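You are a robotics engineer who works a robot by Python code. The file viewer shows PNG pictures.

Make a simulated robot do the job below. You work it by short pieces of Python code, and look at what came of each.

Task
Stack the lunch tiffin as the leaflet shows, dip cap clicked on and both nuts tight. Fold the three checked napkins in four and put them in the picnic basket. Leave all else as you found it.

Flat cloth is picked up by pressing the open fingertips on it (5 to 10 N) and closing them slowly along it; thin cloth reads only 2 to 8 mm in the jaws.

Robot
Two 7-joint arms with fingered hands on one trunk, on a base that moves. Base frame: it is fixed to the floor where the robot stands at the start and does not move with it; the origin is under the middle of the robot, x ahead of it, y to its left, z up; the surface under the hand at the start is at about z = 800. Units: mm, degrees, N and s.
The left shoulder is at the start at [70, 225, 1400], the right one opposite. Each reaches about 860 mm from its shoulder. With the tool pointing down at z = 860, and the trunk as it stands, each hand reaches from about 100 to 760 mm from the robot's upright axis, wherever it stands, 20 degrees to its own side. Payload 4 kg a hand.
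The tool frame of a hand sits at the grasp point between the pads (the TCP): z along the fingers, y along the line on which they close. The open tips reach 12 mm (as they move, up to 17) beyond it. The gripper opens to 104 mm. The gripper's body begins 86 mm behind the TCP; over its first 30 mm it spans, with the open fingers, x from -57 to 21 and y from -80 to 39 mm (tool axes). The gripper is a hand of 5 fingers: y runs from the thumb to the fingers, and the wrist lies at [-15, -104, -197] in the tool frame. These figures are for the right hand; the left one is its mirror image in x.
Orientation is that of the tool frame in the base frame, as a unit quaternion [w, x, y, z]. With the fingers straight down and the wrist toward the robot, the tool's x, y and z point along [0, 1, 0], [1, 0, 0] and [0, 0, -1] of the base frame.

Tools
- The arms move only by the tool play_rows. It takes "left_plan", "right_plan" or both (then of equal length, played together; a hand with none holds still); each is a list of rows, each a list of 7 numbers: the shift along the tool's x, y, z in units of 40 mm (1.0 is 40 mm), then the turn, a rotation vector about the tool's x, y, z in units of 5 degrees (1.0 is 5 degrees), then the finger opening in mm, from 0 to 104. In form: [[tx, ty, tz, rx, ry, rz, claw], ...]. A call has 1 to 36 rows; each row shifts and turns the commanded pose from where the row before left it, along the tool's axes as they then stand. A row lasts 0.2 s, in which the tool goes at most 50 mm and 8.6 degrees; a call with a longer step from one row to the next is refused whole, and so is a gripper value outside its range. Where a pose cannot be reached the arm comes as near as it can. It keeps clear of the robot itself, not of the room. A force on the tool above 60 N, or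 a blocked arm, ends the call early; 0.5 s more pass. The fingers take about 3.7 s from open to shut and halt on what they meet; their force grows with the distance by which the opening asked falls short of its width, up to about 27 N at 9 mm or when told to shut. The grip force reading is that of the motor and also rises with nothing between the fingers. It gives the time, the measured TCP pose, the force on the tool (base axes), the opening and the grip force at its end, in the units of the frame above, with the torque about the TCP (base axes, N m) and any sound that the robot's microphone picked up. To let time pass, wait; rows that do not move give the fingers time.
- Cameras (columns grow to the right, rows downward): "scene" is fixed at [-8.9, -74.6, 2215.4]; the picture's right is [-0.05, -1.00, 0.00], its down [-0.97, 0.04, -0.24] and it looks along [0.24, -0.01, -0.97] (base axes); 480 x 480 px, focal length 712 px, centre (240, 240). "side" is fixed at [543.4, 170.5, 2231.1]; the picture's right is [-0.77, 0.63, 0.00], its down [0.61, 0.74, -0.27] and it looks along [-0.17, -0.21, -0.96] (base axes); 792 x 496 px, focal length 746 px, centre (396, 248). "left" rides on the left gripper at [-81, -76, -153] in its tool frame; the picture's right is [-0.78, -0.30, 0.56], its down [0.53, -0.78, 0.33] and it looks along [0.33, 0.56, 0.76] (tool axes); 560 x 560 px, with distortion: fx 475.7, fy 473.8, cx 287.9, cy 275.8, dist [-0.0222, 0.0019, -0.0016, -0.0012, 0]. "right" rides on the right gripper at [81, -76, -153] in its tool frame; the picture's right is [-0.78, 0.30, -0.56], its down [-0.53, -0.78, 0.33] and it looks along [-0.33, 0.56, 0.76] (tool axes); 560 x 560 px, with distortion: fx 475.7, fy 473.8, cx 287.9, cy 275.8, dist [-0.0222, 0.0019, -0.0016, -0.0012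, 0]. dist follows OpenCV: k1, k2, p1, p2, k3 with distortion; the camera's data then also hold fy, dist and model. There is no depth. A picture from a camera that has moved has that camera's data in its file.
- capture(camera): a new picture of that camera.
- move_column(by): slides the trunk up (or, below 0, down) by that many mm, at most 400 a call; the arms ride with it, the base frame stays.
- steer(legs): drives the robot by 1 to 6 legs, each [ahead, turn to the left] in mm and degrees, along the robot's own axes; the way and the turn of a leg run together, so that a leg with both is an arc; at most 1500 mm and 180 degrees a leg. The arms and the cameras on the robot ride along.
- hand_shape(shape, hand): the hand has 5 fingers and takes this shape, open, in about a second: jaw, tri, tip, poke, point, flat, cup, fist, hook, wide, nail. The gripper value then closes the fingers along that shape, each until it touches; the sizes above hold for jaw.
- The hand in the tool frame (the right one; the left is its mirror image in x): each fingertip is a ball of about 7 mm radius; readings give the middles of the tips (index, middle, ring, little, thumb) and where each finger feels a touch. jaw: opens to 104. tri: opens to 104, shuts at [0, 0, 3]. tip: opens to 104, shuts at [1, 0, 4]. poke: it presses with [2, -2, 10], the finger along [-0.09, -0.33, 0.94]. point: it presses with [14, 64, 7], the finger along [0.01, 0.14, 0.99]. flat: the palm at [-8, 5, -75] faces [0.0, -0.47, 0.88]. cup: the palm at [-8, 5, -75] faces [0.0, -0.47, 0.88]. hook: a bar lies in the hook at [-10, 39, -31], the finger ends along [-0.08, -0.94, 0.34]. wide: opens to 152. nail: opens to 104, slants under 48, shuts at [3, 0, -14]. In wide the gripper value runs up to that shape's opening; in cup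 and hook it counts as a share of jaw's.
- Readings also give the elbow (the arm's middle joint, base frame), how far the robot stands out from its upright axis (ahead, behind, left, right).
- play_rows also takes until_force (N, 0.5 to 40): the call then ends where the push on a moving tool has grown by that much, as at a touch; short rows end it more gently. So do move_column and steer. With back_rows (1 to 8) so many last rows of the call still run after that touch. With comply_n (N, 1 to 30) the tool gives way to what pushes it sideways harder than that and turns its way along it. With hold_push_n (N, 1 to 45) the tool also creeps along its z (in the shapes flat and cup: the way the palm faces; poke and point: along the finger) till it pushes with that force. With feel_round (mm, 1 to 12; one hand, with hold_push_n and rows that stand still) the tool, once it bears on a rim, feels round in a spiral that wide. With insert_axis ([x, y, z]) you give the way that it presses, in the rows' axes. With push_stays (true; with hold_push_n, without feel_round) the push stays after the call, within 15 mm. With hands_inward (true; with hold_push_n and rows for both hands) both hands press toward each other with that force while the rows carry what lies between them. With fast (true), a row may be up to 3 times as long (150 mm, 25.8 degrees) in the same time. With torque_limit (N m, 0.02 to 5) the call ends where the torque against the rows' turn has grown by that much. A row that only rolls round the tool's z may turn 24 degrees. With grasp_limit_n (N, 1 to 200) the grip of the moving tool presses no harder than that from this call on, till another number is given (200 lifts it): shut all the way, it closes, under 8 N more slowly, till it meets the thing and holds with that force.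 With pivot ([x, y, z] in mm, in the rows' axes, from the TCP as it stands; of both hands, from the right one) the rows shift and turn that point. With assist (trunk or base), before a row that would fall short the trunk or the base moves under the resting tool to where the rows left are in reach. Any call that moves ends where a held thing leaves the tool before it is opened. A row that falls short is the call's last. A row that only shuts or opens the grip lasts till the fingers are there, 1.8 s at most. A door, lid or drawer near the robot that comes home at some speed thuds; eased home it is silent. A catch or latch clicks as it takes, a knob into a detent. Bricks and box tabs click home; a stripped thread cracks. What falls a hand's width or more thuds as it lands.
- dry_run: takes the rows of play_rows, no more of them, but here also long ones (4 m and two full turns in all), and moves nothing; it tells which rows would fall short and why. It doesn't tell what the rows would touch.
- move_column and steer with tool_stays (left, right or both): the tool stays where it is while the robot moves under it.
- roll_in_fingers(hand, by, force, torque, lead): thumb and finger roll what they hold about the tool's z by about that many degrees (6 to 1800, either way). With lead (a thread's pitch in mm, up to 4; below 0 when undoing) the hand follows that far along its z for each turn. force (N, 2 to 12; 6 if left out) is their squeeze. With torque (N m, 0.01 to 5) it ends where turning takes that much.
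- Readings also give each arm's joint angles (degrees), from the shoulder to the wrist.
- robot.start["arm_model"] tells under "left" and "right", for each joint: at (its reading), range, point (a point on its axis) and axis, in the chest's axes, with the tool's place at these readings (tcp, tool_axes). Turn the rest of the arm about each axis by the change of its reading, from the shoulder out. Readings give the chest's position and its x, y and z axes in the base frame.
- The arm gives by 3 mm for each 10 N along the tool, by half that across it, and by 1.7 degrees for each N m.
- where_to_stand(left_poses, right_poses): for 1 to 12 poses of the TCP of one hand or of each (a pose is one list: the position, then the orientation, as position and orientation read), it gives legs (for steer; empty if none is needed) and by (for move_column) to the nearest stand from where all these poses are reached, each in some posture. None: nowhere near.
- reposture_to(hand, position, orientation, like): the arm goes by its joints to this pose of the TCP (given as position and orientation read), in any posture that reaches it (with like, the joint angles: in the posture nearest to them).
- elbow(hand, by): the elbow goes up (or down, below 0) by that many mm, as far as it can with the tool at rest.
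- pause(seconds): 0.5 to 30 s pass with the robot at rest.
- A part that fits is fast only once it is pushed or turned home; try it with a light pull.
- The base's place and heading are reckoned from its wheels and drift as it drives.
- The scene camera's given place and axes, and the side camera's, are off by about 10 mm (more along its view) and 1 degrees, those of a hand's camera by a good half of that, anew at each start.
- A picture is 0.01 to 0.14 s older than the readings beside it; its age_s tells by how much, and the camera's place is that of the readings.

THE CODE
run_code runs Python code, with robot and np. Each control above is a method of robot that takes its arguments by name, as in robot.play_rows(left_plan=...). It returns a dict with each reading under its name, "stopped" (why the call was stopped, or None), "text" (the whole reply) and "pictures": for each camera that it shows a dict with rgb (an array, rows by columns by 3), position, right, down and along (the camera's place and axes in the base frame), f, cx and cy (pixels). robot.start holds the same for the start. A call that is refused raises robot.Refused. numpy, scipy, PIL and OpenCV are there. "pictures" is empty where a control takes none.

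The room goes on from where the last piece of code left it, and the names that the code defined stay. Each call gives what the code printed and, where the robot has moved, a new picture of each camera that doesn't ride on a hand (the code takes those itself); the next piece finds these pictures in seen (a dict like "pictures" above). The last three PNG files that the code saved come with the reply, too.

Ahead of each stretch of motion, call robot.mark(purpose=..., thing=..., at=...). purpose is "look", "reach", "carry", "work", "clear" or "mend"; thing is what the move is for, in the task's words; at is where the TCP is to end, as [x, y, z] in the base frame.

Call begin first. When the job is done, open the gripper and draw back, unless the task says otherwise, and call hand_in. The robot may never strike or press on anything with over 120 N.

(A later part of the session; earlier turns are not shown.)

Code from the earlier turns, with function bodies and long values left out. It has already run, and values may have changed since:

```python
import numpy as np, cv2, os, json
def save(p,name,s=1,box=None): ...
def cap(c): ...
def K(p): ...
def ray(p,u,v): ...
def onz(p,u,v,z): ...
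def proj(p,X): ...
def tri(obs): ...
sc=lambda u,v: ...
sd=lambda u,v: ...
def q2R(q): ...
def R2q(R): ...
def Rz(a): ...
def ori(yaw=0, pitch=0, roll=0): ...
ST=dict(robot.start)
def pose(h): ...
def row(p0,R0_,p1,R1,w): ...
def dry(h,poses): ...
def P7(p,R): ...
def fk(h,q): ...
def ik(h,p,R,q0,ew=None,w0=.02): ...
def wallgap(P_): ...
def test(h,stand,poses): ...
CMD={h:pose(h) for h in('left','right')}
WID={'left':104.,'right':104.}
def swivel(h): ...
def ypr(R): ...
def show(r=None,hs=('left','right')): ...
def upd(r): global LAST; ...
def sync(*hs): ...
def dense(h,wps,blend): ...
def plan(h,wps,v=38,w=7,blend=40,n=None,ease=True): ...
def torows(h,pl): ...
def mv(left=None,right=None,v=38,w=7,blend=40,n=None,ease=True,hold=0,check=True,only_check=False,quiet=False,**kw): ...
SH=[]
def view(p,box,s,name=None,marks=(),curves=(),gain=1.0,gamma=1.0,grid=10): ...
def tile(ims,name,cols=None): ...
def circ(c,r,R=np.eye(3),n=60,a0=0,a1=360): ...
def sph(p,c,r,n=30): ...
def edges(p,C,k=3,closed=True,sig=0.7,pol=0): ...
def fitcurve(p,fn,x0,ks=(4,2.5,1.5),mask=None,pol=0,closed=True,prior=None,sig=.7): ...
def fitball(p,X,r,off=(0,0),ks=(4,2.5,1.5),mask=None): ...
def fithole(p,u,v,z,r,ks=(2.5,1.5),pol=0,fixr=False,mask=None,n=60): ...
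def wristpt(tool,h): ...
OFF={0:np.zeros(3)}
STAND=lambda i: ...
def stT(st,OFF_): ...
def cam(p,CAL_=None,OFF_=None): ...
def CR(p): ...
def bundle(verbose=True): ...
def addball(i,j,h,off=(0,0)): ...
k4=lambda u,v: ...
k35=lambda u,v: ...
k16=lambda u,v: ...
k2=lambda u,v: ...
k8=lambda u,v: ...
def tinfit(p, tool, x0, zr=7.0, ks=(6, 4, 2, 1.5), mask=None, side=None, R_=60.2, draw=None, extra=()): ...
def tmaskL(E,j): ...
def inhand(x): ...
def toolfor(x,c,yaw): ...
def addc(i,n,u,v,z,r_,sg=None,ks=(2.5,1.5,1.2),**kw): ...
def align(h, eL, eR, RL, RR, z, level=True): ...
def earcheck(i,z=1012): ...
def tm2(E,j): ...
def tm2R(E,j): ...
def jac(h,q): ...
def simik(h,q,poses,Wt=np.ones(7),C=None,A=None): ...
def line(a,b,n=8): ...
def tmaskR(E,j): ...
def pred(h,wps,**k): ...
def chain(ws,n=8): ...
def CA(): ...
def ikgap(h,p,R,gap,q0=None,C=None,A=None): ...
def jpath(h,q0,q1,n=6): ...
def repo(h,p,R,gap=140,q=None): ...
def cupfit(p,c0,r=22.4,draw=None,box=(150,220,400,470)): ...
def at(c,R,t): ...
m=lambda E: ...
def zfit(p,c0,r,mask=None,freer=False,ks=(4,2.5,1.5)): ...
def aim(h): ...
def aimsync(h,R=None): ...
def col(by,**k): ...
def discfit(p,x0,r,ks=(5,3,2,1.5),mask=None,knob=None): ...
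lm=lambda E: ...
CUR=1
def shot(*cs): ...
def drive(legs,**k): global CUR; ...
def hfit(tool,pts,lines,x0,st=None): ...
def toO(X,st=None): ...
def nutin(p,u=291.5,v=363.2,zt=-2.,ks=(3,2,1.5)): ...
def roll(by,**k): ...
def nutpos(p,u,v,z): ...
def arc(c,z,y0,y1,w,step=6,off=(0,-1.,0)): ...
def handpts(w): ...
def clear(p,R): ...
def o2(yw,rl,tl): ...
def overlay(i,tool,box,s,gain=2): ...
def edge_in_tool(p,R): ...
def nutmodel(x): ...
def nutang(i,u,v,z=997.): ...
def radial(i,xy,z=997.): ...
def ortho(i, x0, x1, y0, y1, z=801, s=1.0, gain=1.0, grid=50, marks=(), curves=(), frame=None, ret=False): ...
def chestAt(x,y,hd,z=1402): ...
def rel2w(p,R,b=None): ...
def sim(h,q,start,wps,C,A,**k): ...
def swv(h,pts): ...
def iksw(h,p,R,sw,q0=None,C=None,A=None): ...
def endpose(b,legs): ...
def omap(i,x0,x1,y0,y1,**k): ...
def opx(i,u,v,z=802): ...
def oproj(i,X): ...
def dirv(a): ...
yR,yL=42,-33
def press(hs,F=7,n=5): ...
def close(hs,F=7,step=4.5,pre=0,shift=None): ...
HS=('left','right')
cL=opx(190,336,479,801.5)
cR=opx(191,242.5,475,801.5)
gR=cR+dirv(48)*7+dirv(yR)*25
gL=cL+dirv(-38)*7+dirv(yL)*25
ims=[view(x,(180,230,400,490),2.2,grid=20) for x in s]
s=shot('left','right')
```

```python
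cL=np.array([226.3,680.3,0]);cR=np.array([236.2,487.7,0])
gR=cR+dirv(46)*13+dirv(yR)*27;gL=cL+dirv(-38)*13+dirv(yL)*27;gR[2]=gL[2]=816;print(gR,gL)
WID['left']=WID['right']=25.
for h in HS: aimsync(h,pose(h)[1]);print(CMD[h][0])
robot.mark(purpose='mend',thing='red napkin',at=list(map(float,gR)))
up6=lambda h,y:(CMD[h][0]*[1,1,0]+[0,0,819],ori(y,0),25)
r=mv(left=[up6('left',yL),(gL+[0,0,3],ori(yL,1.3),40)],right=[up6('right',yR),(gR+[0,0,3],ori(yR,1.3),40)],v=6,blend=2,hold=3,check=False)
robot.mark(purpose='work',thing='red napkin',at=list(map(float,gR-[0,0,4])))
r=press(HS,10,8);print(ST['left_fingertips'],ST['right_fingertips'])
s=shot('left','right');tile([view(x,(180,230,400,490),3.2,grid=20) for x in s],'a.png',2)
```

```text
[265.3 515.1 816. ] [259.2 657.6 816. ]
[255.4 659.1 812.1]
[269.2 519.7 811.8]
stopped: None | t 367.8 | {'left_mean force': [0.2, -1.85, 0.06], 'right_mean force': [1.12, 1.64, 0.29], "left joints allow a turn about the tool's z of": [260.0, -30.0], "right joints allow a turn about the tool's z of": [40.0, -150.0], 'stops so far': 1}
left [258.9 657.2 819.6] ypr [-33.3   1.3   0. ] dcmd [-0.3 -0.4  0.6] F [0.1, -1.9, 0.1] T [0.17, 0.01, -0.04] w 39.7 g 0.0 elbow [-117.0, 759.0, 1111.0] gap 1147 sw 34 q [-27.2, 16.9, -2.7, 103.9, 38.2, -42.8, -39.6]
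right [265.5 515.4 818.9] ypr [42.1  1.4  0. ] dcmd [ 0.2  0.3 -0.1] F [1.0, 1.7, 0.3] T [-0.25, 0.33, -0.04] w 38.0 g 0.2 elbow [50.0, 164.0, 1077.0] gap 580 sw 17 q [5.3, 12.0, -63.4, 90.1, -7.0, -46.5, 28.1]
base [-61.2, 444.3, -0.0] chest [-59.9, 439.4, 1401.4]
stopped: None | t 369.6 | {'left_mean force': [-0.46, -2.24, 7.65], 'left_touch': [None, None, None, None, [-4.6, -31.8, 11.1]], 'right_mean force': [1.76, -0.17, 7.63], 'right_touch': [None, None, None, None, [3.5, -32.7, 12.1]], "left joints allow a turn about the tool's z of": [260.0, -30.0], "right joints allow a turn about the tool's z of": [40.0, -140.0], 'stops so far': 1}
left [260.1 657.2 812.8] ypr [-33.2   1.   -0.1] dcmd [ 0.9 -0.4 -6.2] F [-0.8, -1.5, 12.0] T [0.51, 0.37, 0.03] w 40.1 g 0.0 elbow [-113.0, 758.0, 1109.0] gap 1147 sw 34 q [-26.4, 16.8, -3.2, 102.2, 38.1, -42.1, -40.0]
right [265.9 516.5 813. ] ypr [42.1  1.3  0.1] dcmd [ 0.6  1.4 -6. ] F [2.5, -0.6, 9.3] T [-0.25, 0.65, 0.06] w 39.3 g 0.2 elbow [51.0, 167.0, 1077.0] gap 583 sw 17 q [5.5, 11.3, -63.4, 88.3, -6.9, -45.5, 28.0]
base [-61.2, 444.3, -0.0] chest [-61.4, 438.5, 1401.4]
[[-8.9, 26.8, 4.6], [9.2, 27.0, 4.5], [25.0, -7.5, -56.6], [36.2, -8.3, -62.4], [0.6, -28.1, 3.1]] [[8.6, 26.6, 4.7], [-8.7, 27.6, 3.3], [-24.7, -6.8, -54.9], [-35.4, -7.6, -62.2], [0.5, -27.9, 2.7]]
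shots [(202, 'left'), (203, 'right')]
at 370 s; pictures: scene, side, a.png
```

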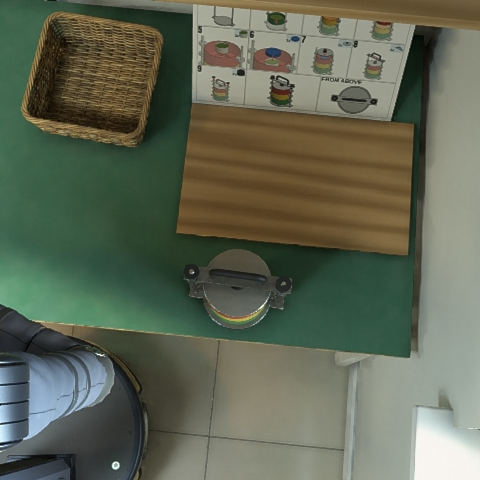

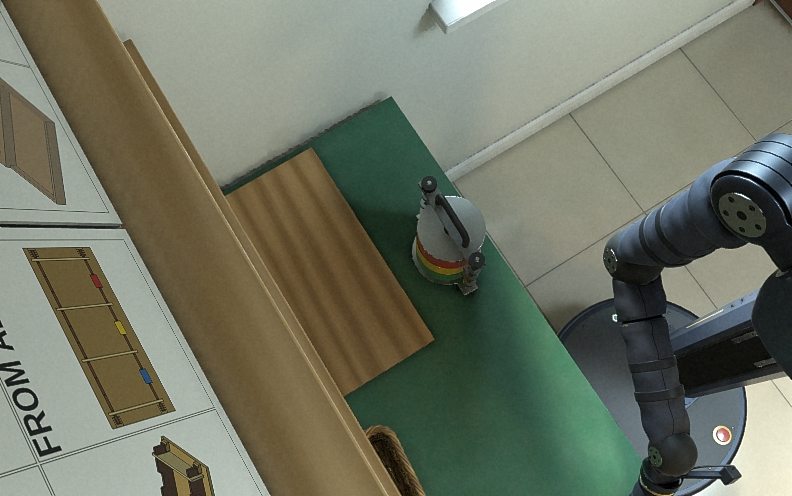

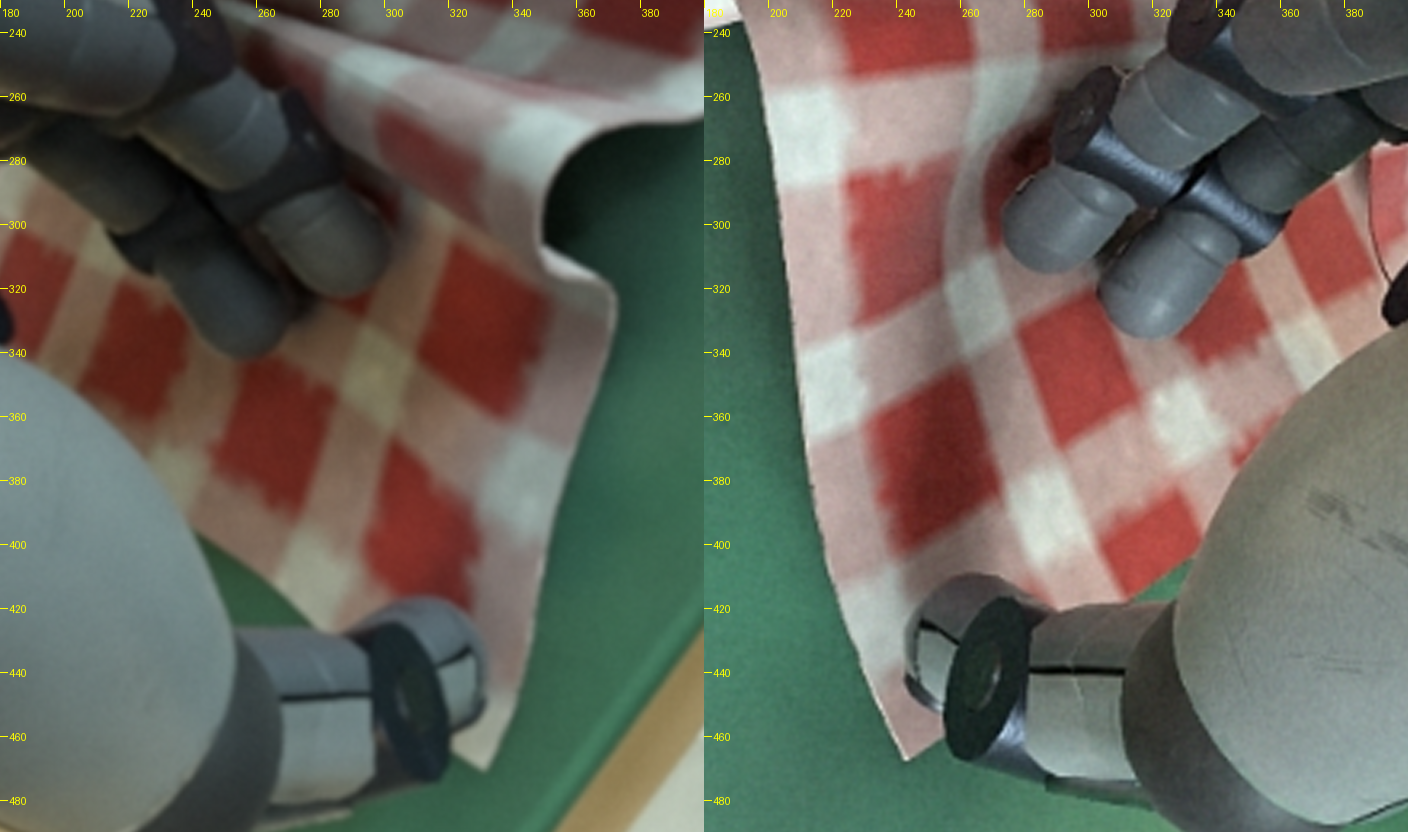

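```python
ims=[]
for i,h in ((202,'right'),(203,'left'),(202,'left'),(203,'right')):
    tp,tR=pose(h);T=tp+np.array(ST[h+'_fingertips'])@tR.T;tc=tp+tR@np.array(r[h+'_touch'][4]);print(h,T[[0,1,4]],tc)
    A_,t_=stT(CUR,OFF);u,v=oproj(i,T[4])[0];R_=45
    ims.append(view(SH[i],(u-R_,v-R_,u+R_,v+R_),5,gain=1.6,marks=list(oproj(i,[T[4],tc])),curves=[sph(cam(i),A_@T[4]+t_,7,30)],grid=0))
tile(ims,'a.png',2)
tile([view(SH[i],(0,0,560,560),1.35,gain=1.2,grid=40) for i in (202,203)],'b.png')
```

```text
right [[279.9 540.8 808.9]
 [292.3 528.6 810.3]
 [244.9 498.2 809.7]] [239.5 497.4 800.2]
left [[277.7 635.1 808.6]
 [287.8 650.1 808.8]
 [237.  673.1 809.2]] [231.1 670.7 801.1]
left [[277.7 635.1 808.6]
 [287.8 650.1 808.8]
 [237.  673.1 809.2]] [231.1 670.7 801.1]
right [[279.9 540.8 808.9]
 [292.3 528.6 810.3]
 [244.9 498.2 809.7]] [239.5 497.4 800.2]
at 370 s; pictures: a.png, b.png
```

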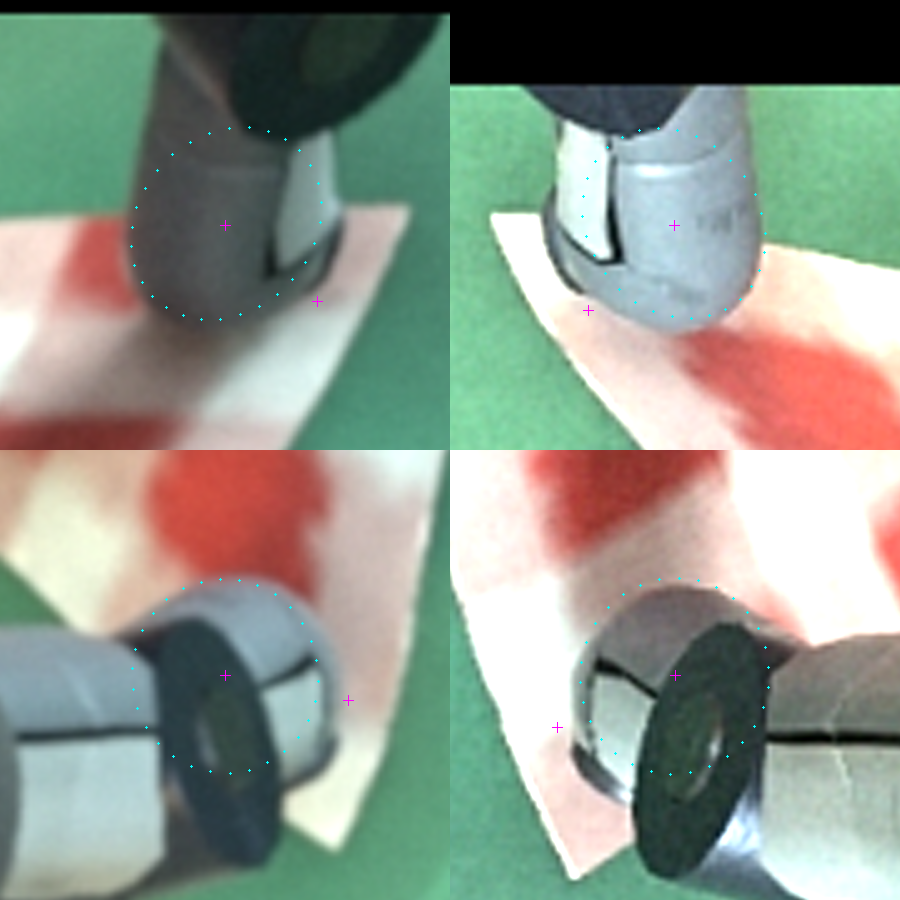

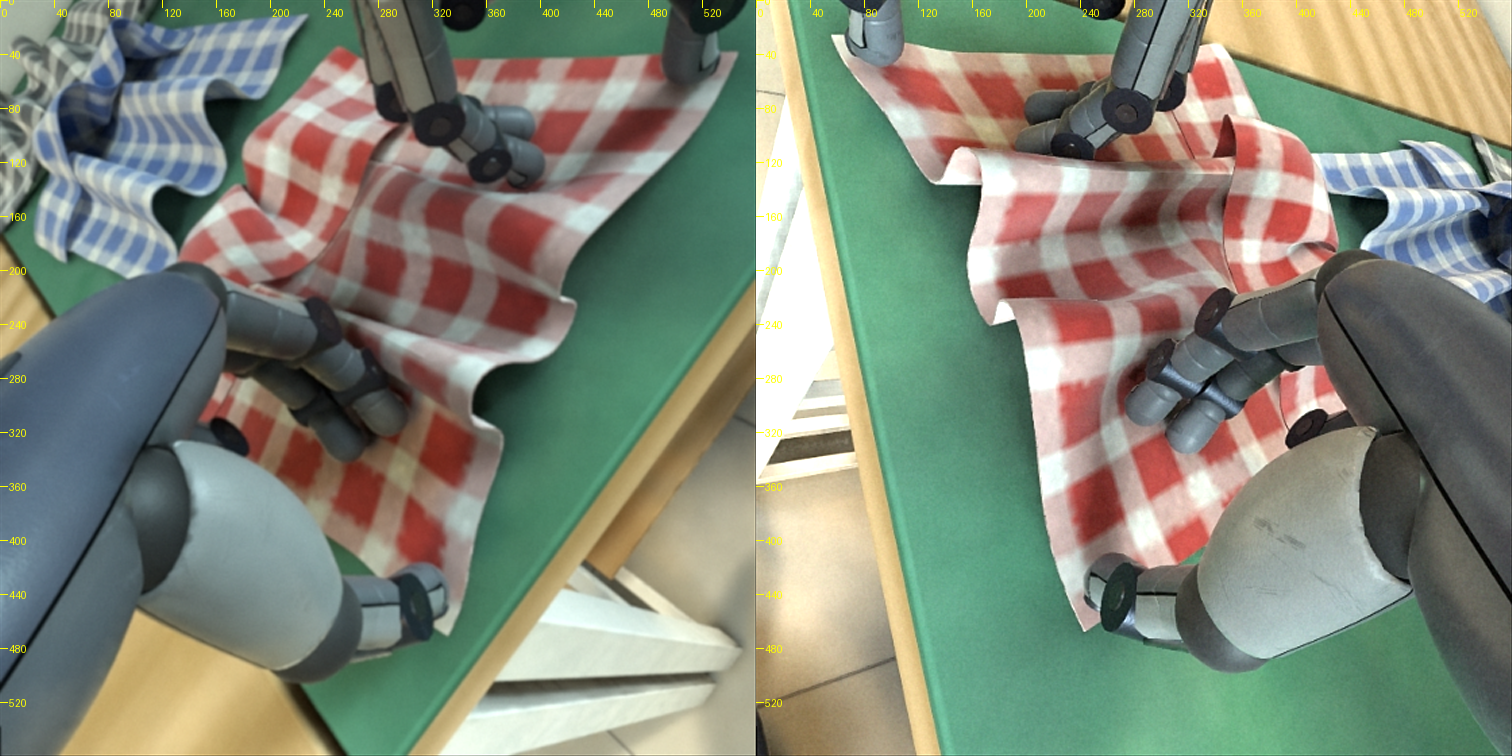

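```python
for h,y in (('left',yL),('right',yR)): aimsync(h,ori(y,1.3))
RLg,RRg=ori(yL,2.6,12),ori(yR,2.6,-12)
piv=np.array([0,0,8.])
wl=[(CMD['left'][0]+CMD['left'][1]@piv-RLg@piv,RLg,40)];wr=[(CMD['right'][0]+CMD['right'][1]@piv-RRg@piv,RRg,40)]
r=mv(left=wl,right=wr,w=3,hold=4,hold_push_n=10)
for h in HS:
    tp,tR=pose(h);print(h,(tp+np.array(ST[h+'_fingertips'])@tR.T)[[0,1,4]],'T tool',tR.T@np.array(ST[h+'_ft_torque']))
s=shot('left','right');tile([view(x,(180,230,400,490),3.2,grid=20) for x in s],'a.png',2)
```

```text
stopped: None | t 371.8 | {'left_mean force': [-1.14, 0.75, 11.33], 'left_touch': [None, None, None, None, [6.0, -29.2, 11.7]], 'right_mean force': [1.39, -1.41, 9.9], 'right_touch': [None, None, None, None, [-5.6, -31.1, 11.5]], "left joints allow a turn about the tool's z of": [240.0, -40.0], "right joints allow a turn about the tool's z of": [50.0, -30.0], 'stops so far': 1}
left [260.7 659.7 813.4] ypr [-33.2   2.5  11.6] dcmd [0. 0. 0.] F [-1.0, 0.3, 9.9] T [0.49, 0.22, -0.09] w 40.3 g 0.1 elbow [-91.0, 790.0, 1113.0] gap 1181 sw 45 q [-23.0, 22.7, -3.5, 96.6, 57.7, -45.2, -43.5]
right [268.2 514.1 813.8] ypr [ 42.1   2.3 -11.7] dcmd [0. 0. 0.] F [1.9, -1.4, 10.3] T [-0.43, 0.38, 0.13] w 39.1 g 0.0 elbow [71.0, 141.0, 1085.0] gap 560 sw 27 q [9.3, 15.9, -64.1, 87.4, 10.5, -37.0, 25.9]
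base [-61.2, 444.3, -0.0] chest [-61.2, 438.4, 1401.4]
left [[278.1 637.1 811.8]
 [288.  651.8 808.3]
 [237.2 674.8 809.1]] T tool [0.5 0.3 0. ]
right [[281.9 538.8 812. ]
 [294.2 526.7 809.9]
 [246.7 496.4 810.1]] T tool [ 0.6 -0.1 -0. ]
shots [(204, 'left'), (205, 'right')]
at 372 s; pictures: scene, side, a.png
```

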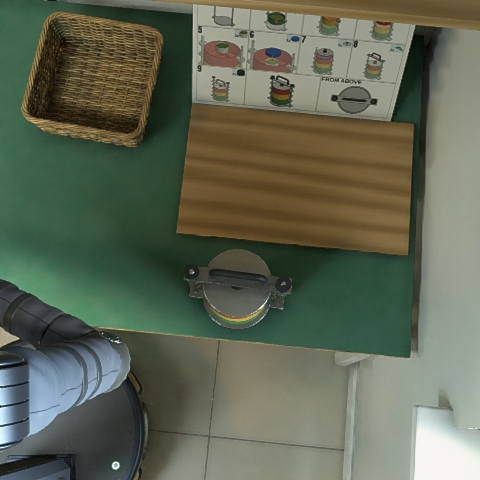

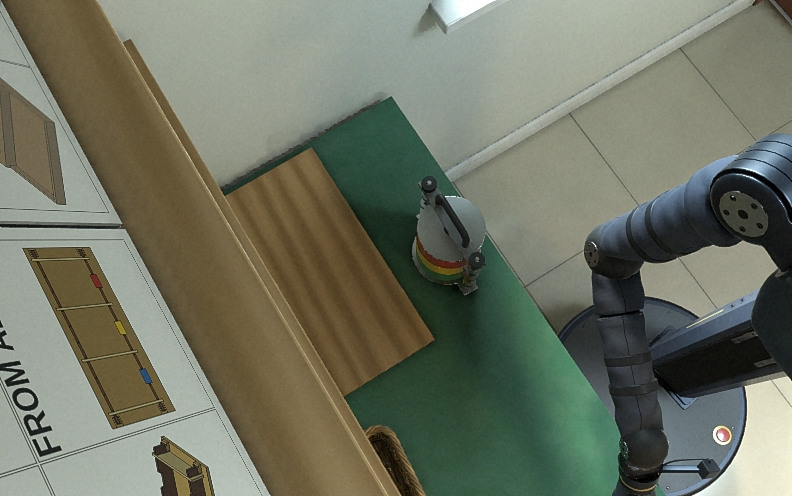

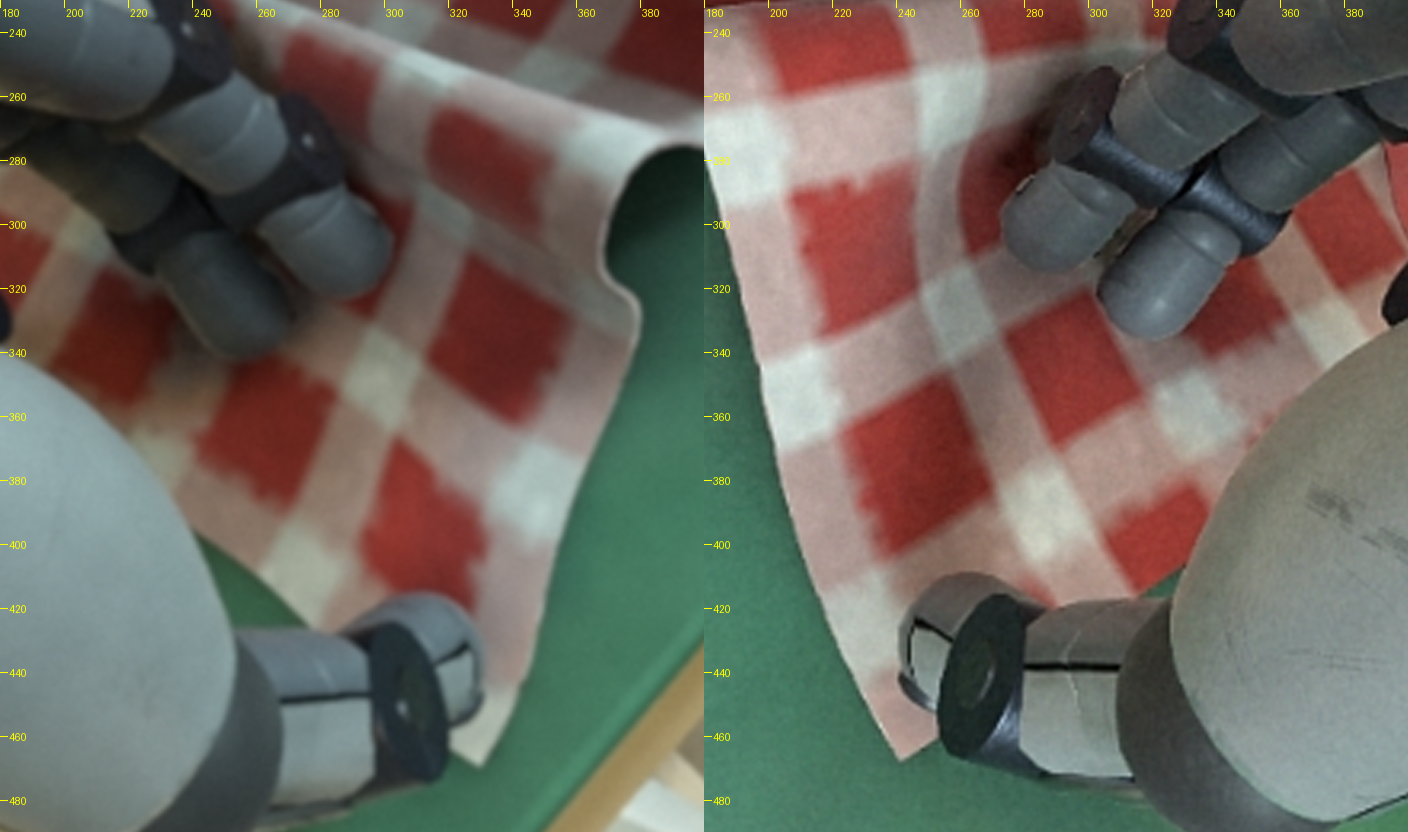

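```python
for h,R_ in (('left',RLg),('right',RRg)): aimsync(h,R_)
RLg,RRg=ori(yL,1.2,2),ori(yR,1.2,-3)
wl=[(CMD['left'][0]+CMD['left'][1]@piv-RLg@piv,RLg,40)];wr=[(CMD['right'][0]+CMD['right'][1]@piv-RRg@piv,RRg,40)]
r=mv(left=wl,right=wr,w=4,hold=3,hold_push_n=11)
def tipsw():
    for h in HS:
        tp,tR=pose(h);print(h,'tips',(tp+np.array(ST[h+'_fingertips'])@tR.T)[[0,1,4]].round(1).tolist(),'tool',np.array(ST[h+'_fingertips'])[[0,1,4]].tolist(),'T tool',tR.T@np.array(ST[h+'_ft_torque']))
tipsw()
r=upd(robot.play_rows(right_plan=[[0,0,0,0,0,0,0.]]));WID['right']=0.;show(r,('right',));tipsw()
s=shot('left','right');tile([view(s[0],(250,0,560,200),3,grid=20),view(s[1],(180,230,400,490),3.2,grid=20)],'a.png',2)
```

```text
stopped: None | t 373.6 | {'left_mean force': [-0.36, 0.84, 9.22], 'right_mean force': [0.82, -1.52, 10.21], 'right_touch': [None, None, None, None, [3.3, -32.0, 12.4]], "left joints allow a turn about the tool's z of": [250.0, -30.0], "right joints allow a turn about the tool's z of": [40.0, -50.0], 'stops so far': 1}
left [259.8 657.8 812.2] ypr [-32.7   1.1   1.9] dcmd [0. 0. 0.] F [-0.4, 0.9, 8.3] T [0.25, 0.34, -0.29] w 41.4 g 0.0 elbow [-110.0, 767.0, 1111.0] gap 1156 sw 37 q [-25.9, 18.4, -3.8, 101.5, 40.8, -42.2, -38.9]
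right [266.4 515.7 812.3] ypr [42.1  1.  -2.9] dcmd [0. 0. 0.] F [1.2, -1.6, 8.9] T [-0.3, 0.3, 0.07] w 40.3 g 0.1 elbow [56.0, 162.0, 1078.0] gap 578 sw 19 q [6.3, 12.2, -63.1, 88.2, -2.4, -44.1, 27.1]
base [-61.2, 444.3, -0.0] chest [-61.1, 438.4, 1401.3]
left tips [[277.5, 635.7, 808.4], [287.5, 650.8, 807.9], [236.5, 673.4, 808.6]] tool [[-8.9, 26.8, 4.6], [9.2, 27.0, 4.5], [0.6, -28.1, 3.1]] T tool [0.4 0.  0.3]
right tips [[280.3, 540.1, 808.5], [292.6, 527.9, 809.0], [245.3, 497.5, 809.2]] tool [[8.6, 26.6, 4.7], [-8.7, 27.6, 3.3], [0.5, -27.9, 2.7]] T tool [ 0.4 -0.  -0. ]
stopped: None | t 375.7 | {'left_mean force': [-0.52, 0.65, 10.35], 'right_mean force': [-1.13, -0.99, 9.32], "right joints allow a turn about the tool's z of": [40.0, -50.0], 'stops so far': 1}
right [264.6 515.3 809.7] ypr [42.   1.1 -3. ] dcmd [-1.8 -0.4 -2.6] F [-2.8, -1.0, 4.4] T [-0.05, 0.07, -0.13] w 4.8 g 26.8 elbow [54.0, 162.0, 1078.0] gap 578 sw 19 q [6.1, 12.2, -63.1, 87.8, -2.7, -43.6, 27.3]
base [-61.3, 444.3, -0.0] chest [-61.4, 438.8, 1401.3]
left tips [[278.0, 636.0, 808.7], [288.0, 651.1, 808.2], [237.0, 673.7, 808.9]] tool [[-8.9, 26.8, 4.6], [9.2, 27.0, 4.5], [0.6, -28.1, 3.1]] T tool [ 0.3 -0.   0.2]
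right tips [[256.5, 517.4, 808.5], [272.8, 511.0, 811.0], [260.3, 509.5, 809.8]] tool [[6.9, -4.6, 1.5], [-8.6, 3.3, -1.7], [-1.4, -7.1, -0.3]] T tool [0.1 0.  0.1]
shots [(206, 'left'), (207, 'right')]
at 376 s; pictures: scene, side, a.png
```

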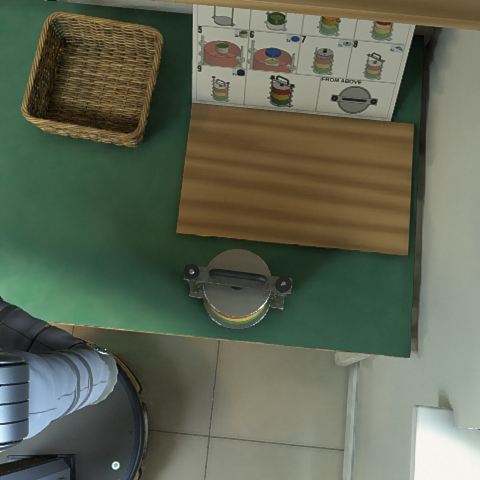

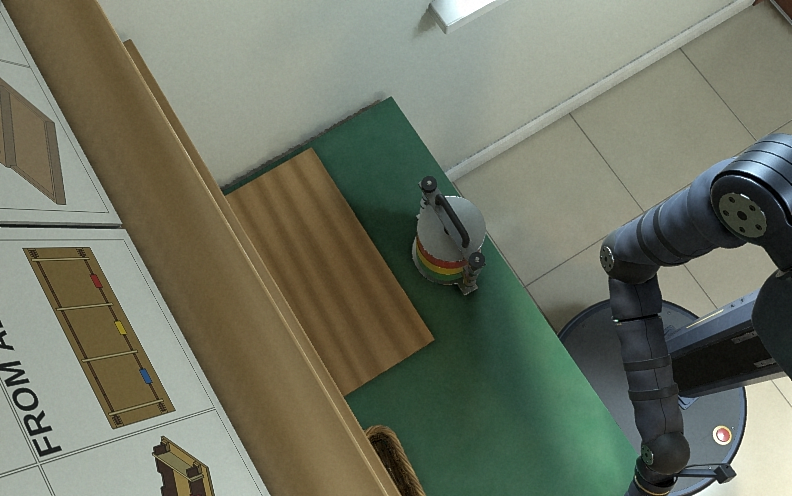

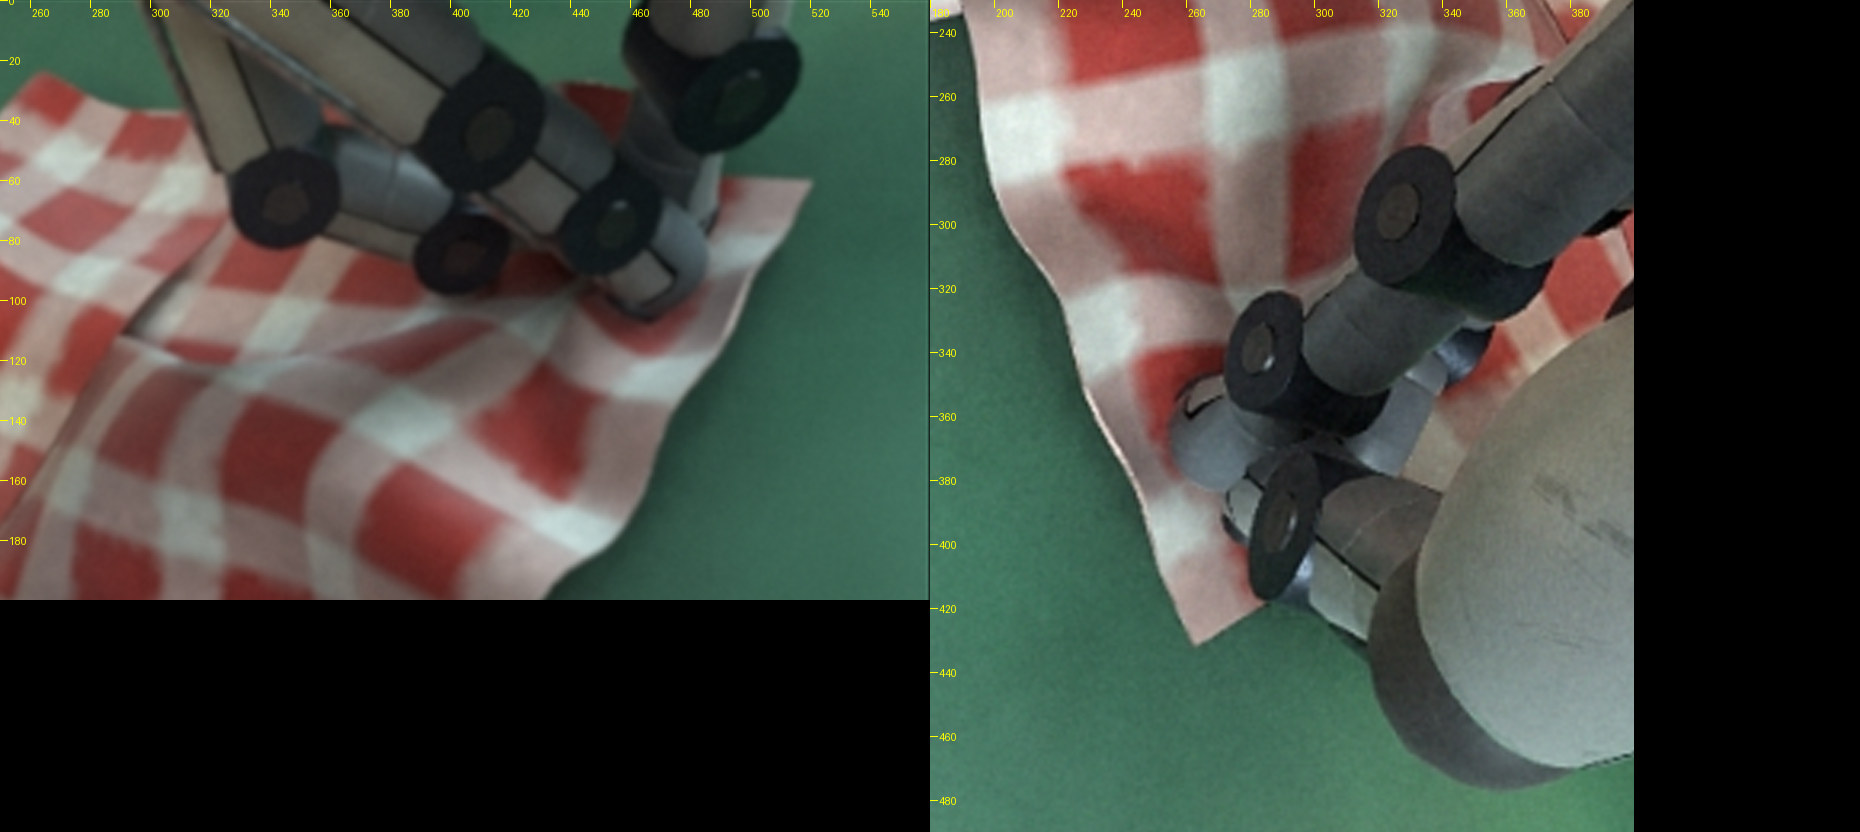

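```python
aimsync('right',RRg);print(CMD['right'][0])
robot.mark(purpose='carry',thing='red napkin',at=list(map(float,CMD['right'][0]+[0,0,22])))
r=mv(right=[(CMD['right'][0]+[0,0,22],RRg,0)],v=8);tipsw()
s=shot('left','right');tile([view(s[0],(300,0,560,200),3,grid=20),view(s[1],(180,260,400,490),3.2,grid=20)],'a.png',2)
```

```text
[265.8 515.  807.2]
stopped: stopped in row 4 (right hand): the held thing left the tool; the commanded pose is now the measured one | t 377.4 | {"right joints allow a turn about the tool's z of": [40.0, -150.0], 'stops so far': 1, 'stopped in row 4 (right hand)': 'the held thing left the tool; the commanded pose is now the measured one'}
right [265.7 515.1 825.1] ypr [42.   1.1 -2.9] dcmd [0. 0. 0.] F [-0.9, -0.5, -1.8] T [0.07, -0.18, -0.12] w 2.3 g 27.3 elbow [54.0, 158.0, 1078.0] gap 574 sw 19 q [6.0, 13.0, -62.8, 91.4, -2.3, -46.4, 26.9]
base [-61.2, 444.3, -0.0] chest [-59.7, 439.5, 1401.2]
left tips [[279.3, 636.3, 808.9], [289.3, 651.4, 808.4], [238.3, 674.0, 809.3]] tool [[-8.9, 26.8, 4.6], [9.2, 27.0, 4.5], [0.6, -28.1, 3.1]] T tool [0.  0.  0.2]
right tips [[259.6, 516.1, 823.9], [276.6, 508.5, 824.0], [267.9, 511.3, 826.4]] tool [[4.8, -3.9, 1.4], [-12.2, 3.7, 0.6], [-4.2, -0.9, -1.5]] T tool [-0.2 -0.1  0.1]
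shots [(208, 'left'), (209, 'right')]
at 377 s; pictures: scene, side, a.png
```

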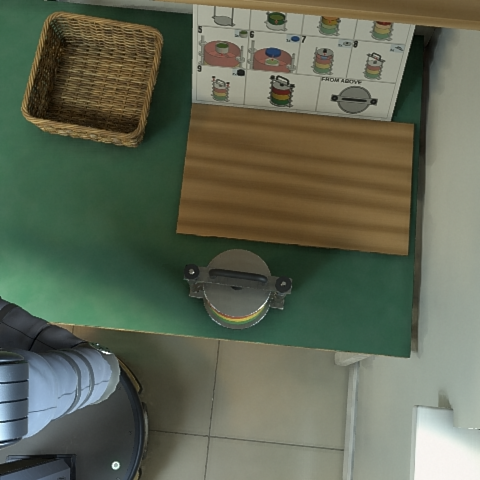

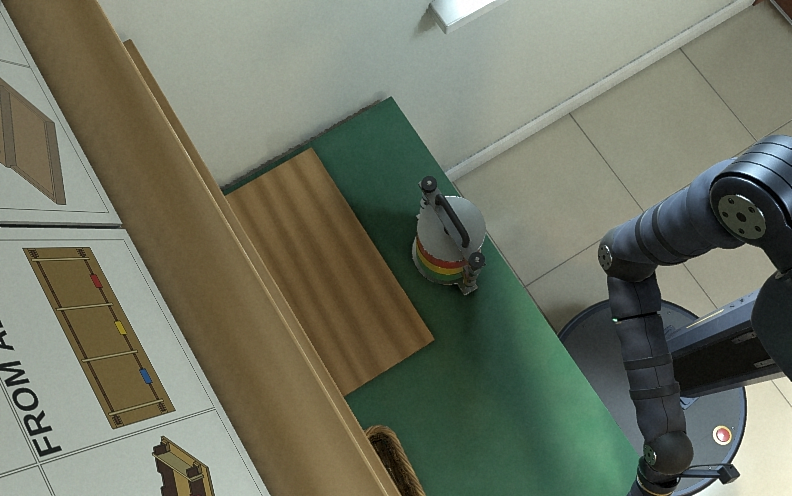

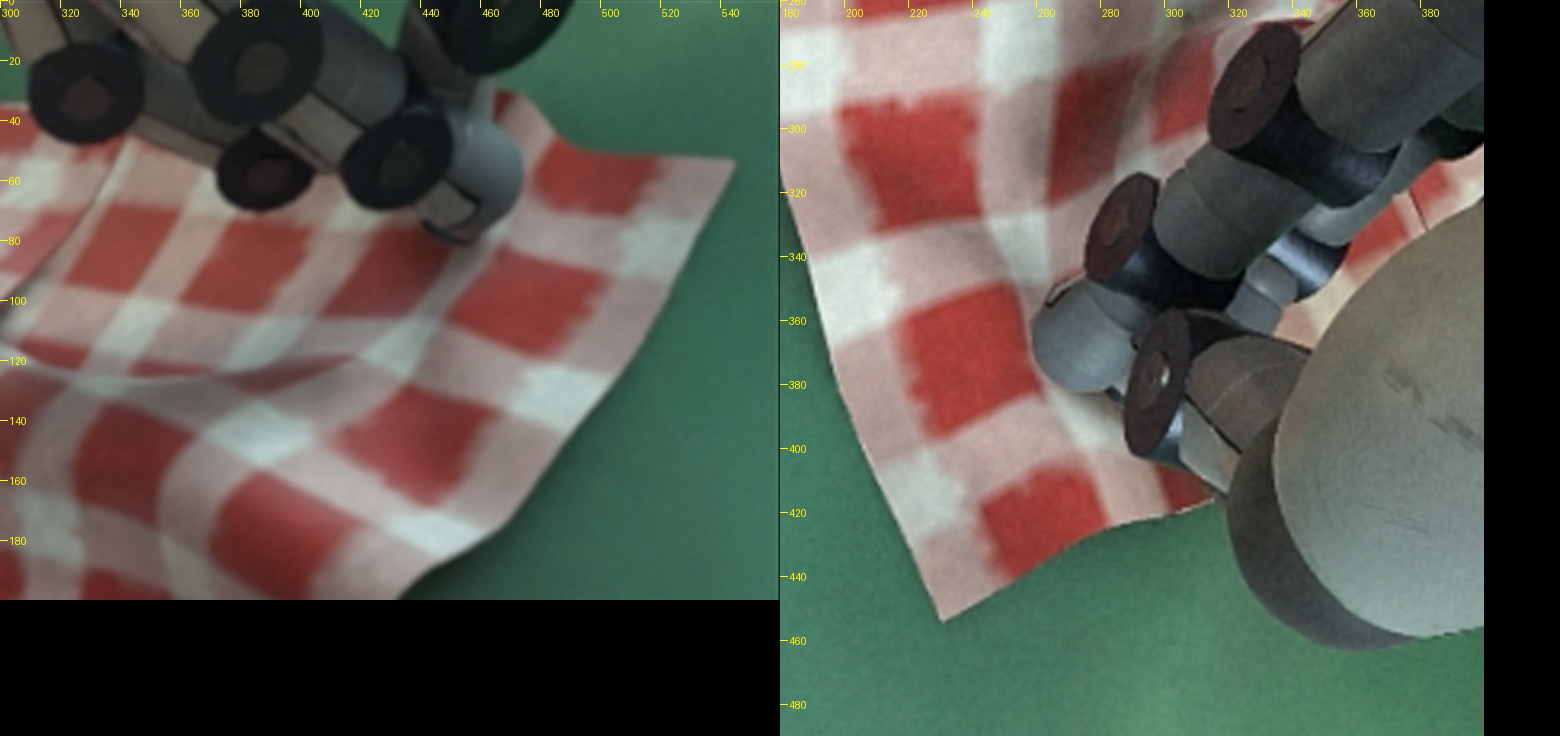

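```python
robot.mark(purpose='work',thing='red napkin',at=list(map(float,pose('left')[0])))
t0=ST['time_s']
r=upd(robot.play_rows(left_plan=[[0,0,0,0,0,0,0.]],grasp_limit_n=5));WID['left']=0.;show(r,('left',));tipsw()
s=shot('left','right');tile([view(s[0],(180,230,400,490),3.2,grid=20),view(s[1],(0,0,310,200),2.8,grid=20)],'a.png',2)
```

```text
stopped: stopped in row 1 (left hand): the held thing left the tool; the commanded pose is now the measured one | t 379.8 | {'left_mean force': [-1.29, -0.04, 3.0], 'right_mean force': [-1.2, -0.11, -1.65], "left joints allow a turn about the tool's z of": [250.0, -30.0], 'stops so far': 1, 'stopped in row 1 (left hand)': 'the held thing left the tool; the commanded pose is now the measured one'}
left [261.  658.3 811.9] ypr [-32.7   0.9   1.9] dcmd [ 1.2  0.5 -0.3] F [-0.5, -0.4, 1.9] T [0.13, 0.14, -0.13] w 0.2 g 5.4 elbow [-109.0, 767.0, 1110.0] gap 1156 sw 37 q [-25.8, 18.4, -3.8, 101.5, 40.6, -42.4, -38.7]
base [-61.2, 444.3, -0.0] chest [-59.7, 439.2, 1401.3]
left tips [[255.7, 652.2, 810.6], [264.6, 666.6, 808.4], [250.5, 664.9, 810.3]] tool [[-8.0, -1.2, 1.6], [9.1, -1.5, 3.2], [-0.1, -12.4, 1.4]] T tool [0.2 0.  0.1]
right tips [[260.4, 521.3, 822.3], [272.7, 509.5, 821.3], [262.1, 511.0, 822.9]] tool [[8.1, 0.1, 3.3], [-9.0, 1.3, 3.5], [-0.7, -5.5, 2.2]] T tool [-0.  -0.1  0.1]
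shots [(210, 'left'), (211, 'right')]
at 380 s; pictures: scene, side, a.png
```

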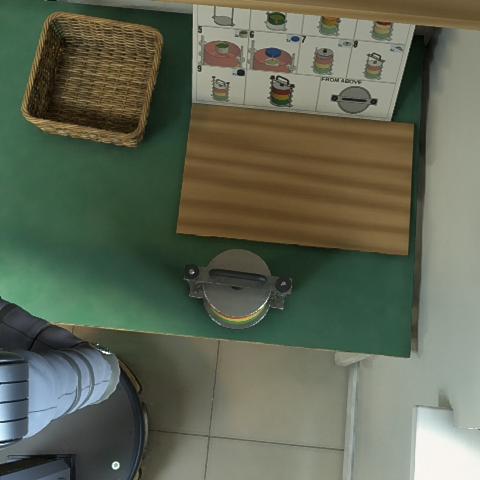

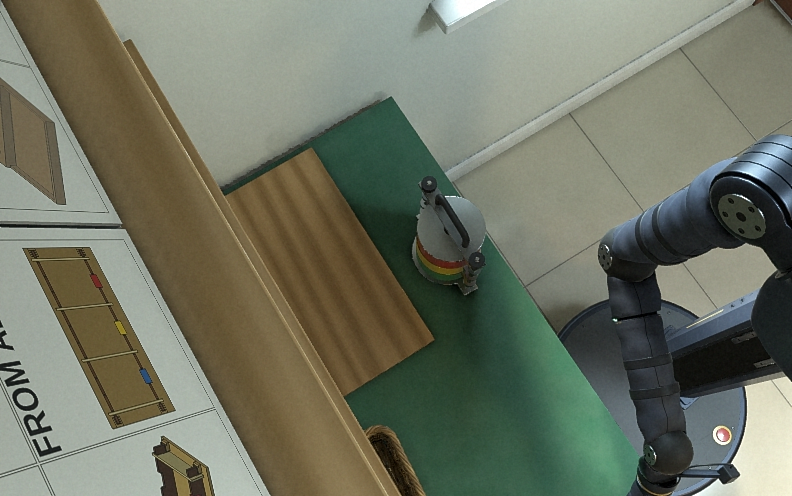

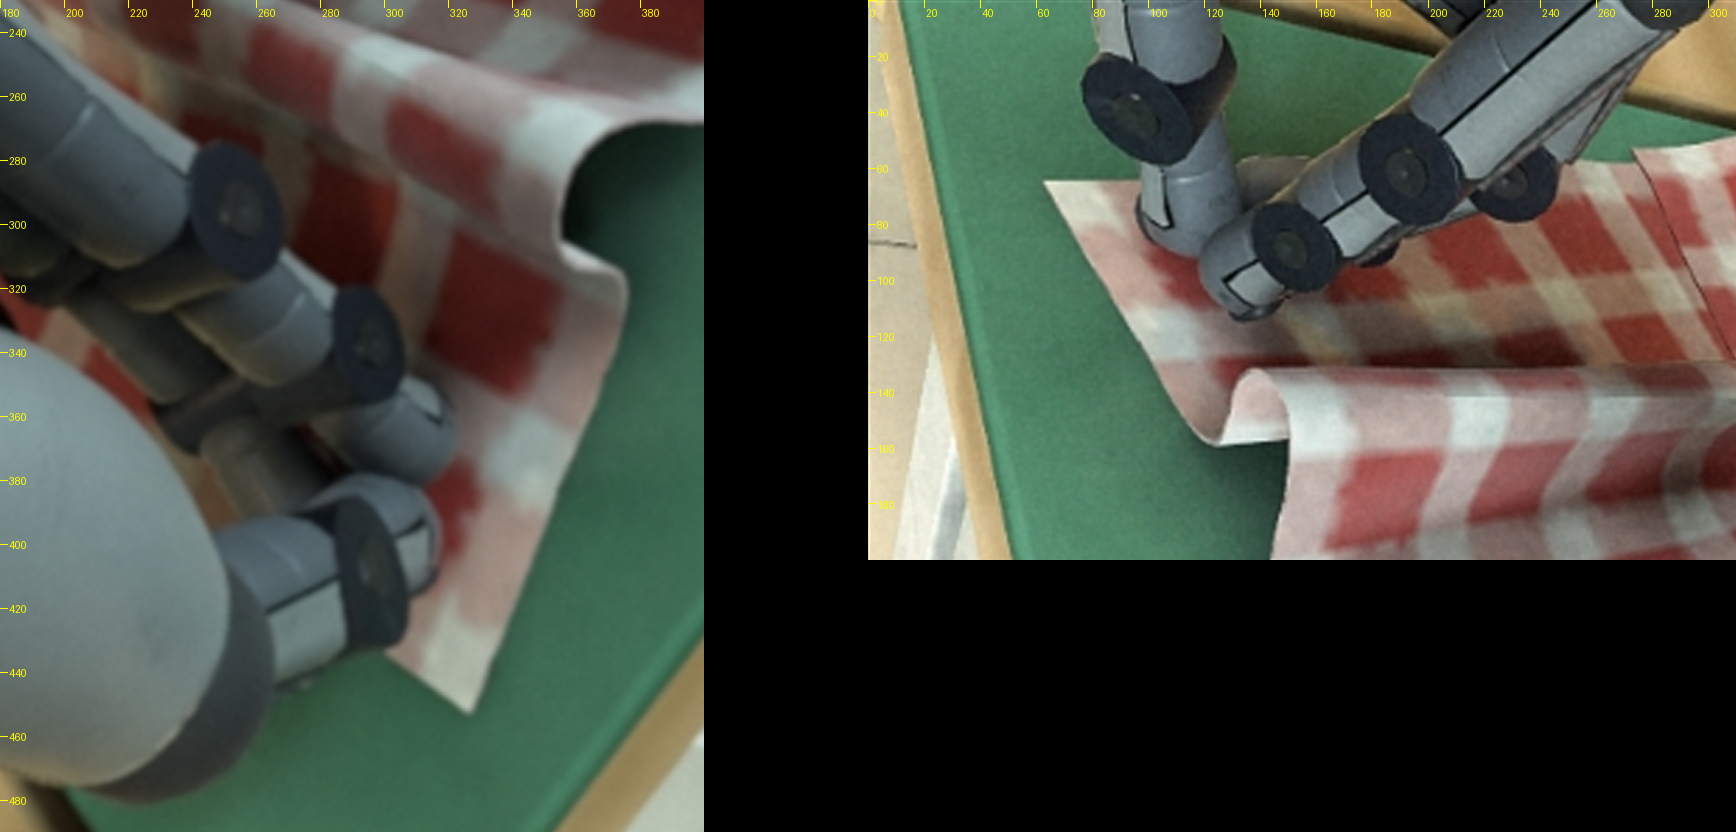

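```python
aimsync('left',RLg);aimsync('right',RRg)
robot.mark(purpose='mend',thing='red napkin',at=list(map(float,CMD['left'][0]+[0,0,35])))
mv(left=[(CMD['left'][0]+[-4,4,36],ori(yL,0.3,2),0)],right=[(CMD['right'][0]+[0,0,22],ori(yR,0.3,-3),0)],v=20,quiet=True)
for h in HS: upd(robot.hand_shape(shape='tip',hand=h));WID[h]=104.
tipsw()
s=shot('left','right')
tile([omap(x,190,450,460,720,s=2.9,z=801.5,grid=20) for x in s],'a.png')
```

```text
left tips [[306.0, 630.5, 845.2], [259.8, 673.5, 894.3], [207.4, 695.4, 846.3]] tool [[-0.3, 58.0, 2.3], [9.2, -4.0, -47.2], [1.0, -60.0, 0.9]] T tool [ 0.2 -0.2  0.3]
right tips [[305.9, 553.9, 845.6], [269.7, 502.9, 891.7], [222.3, 475.7, 845.6]] tool [[1.8, 56.0, 2.2], [-9.5, -4.6, -45.0], [-0.4, -58.4, 1.2]] T tool [0.1 0.2 0.1]
shots [(212, 'left'), (213, 'right')]
at 383 s; pictures: scene, side, a.png
```

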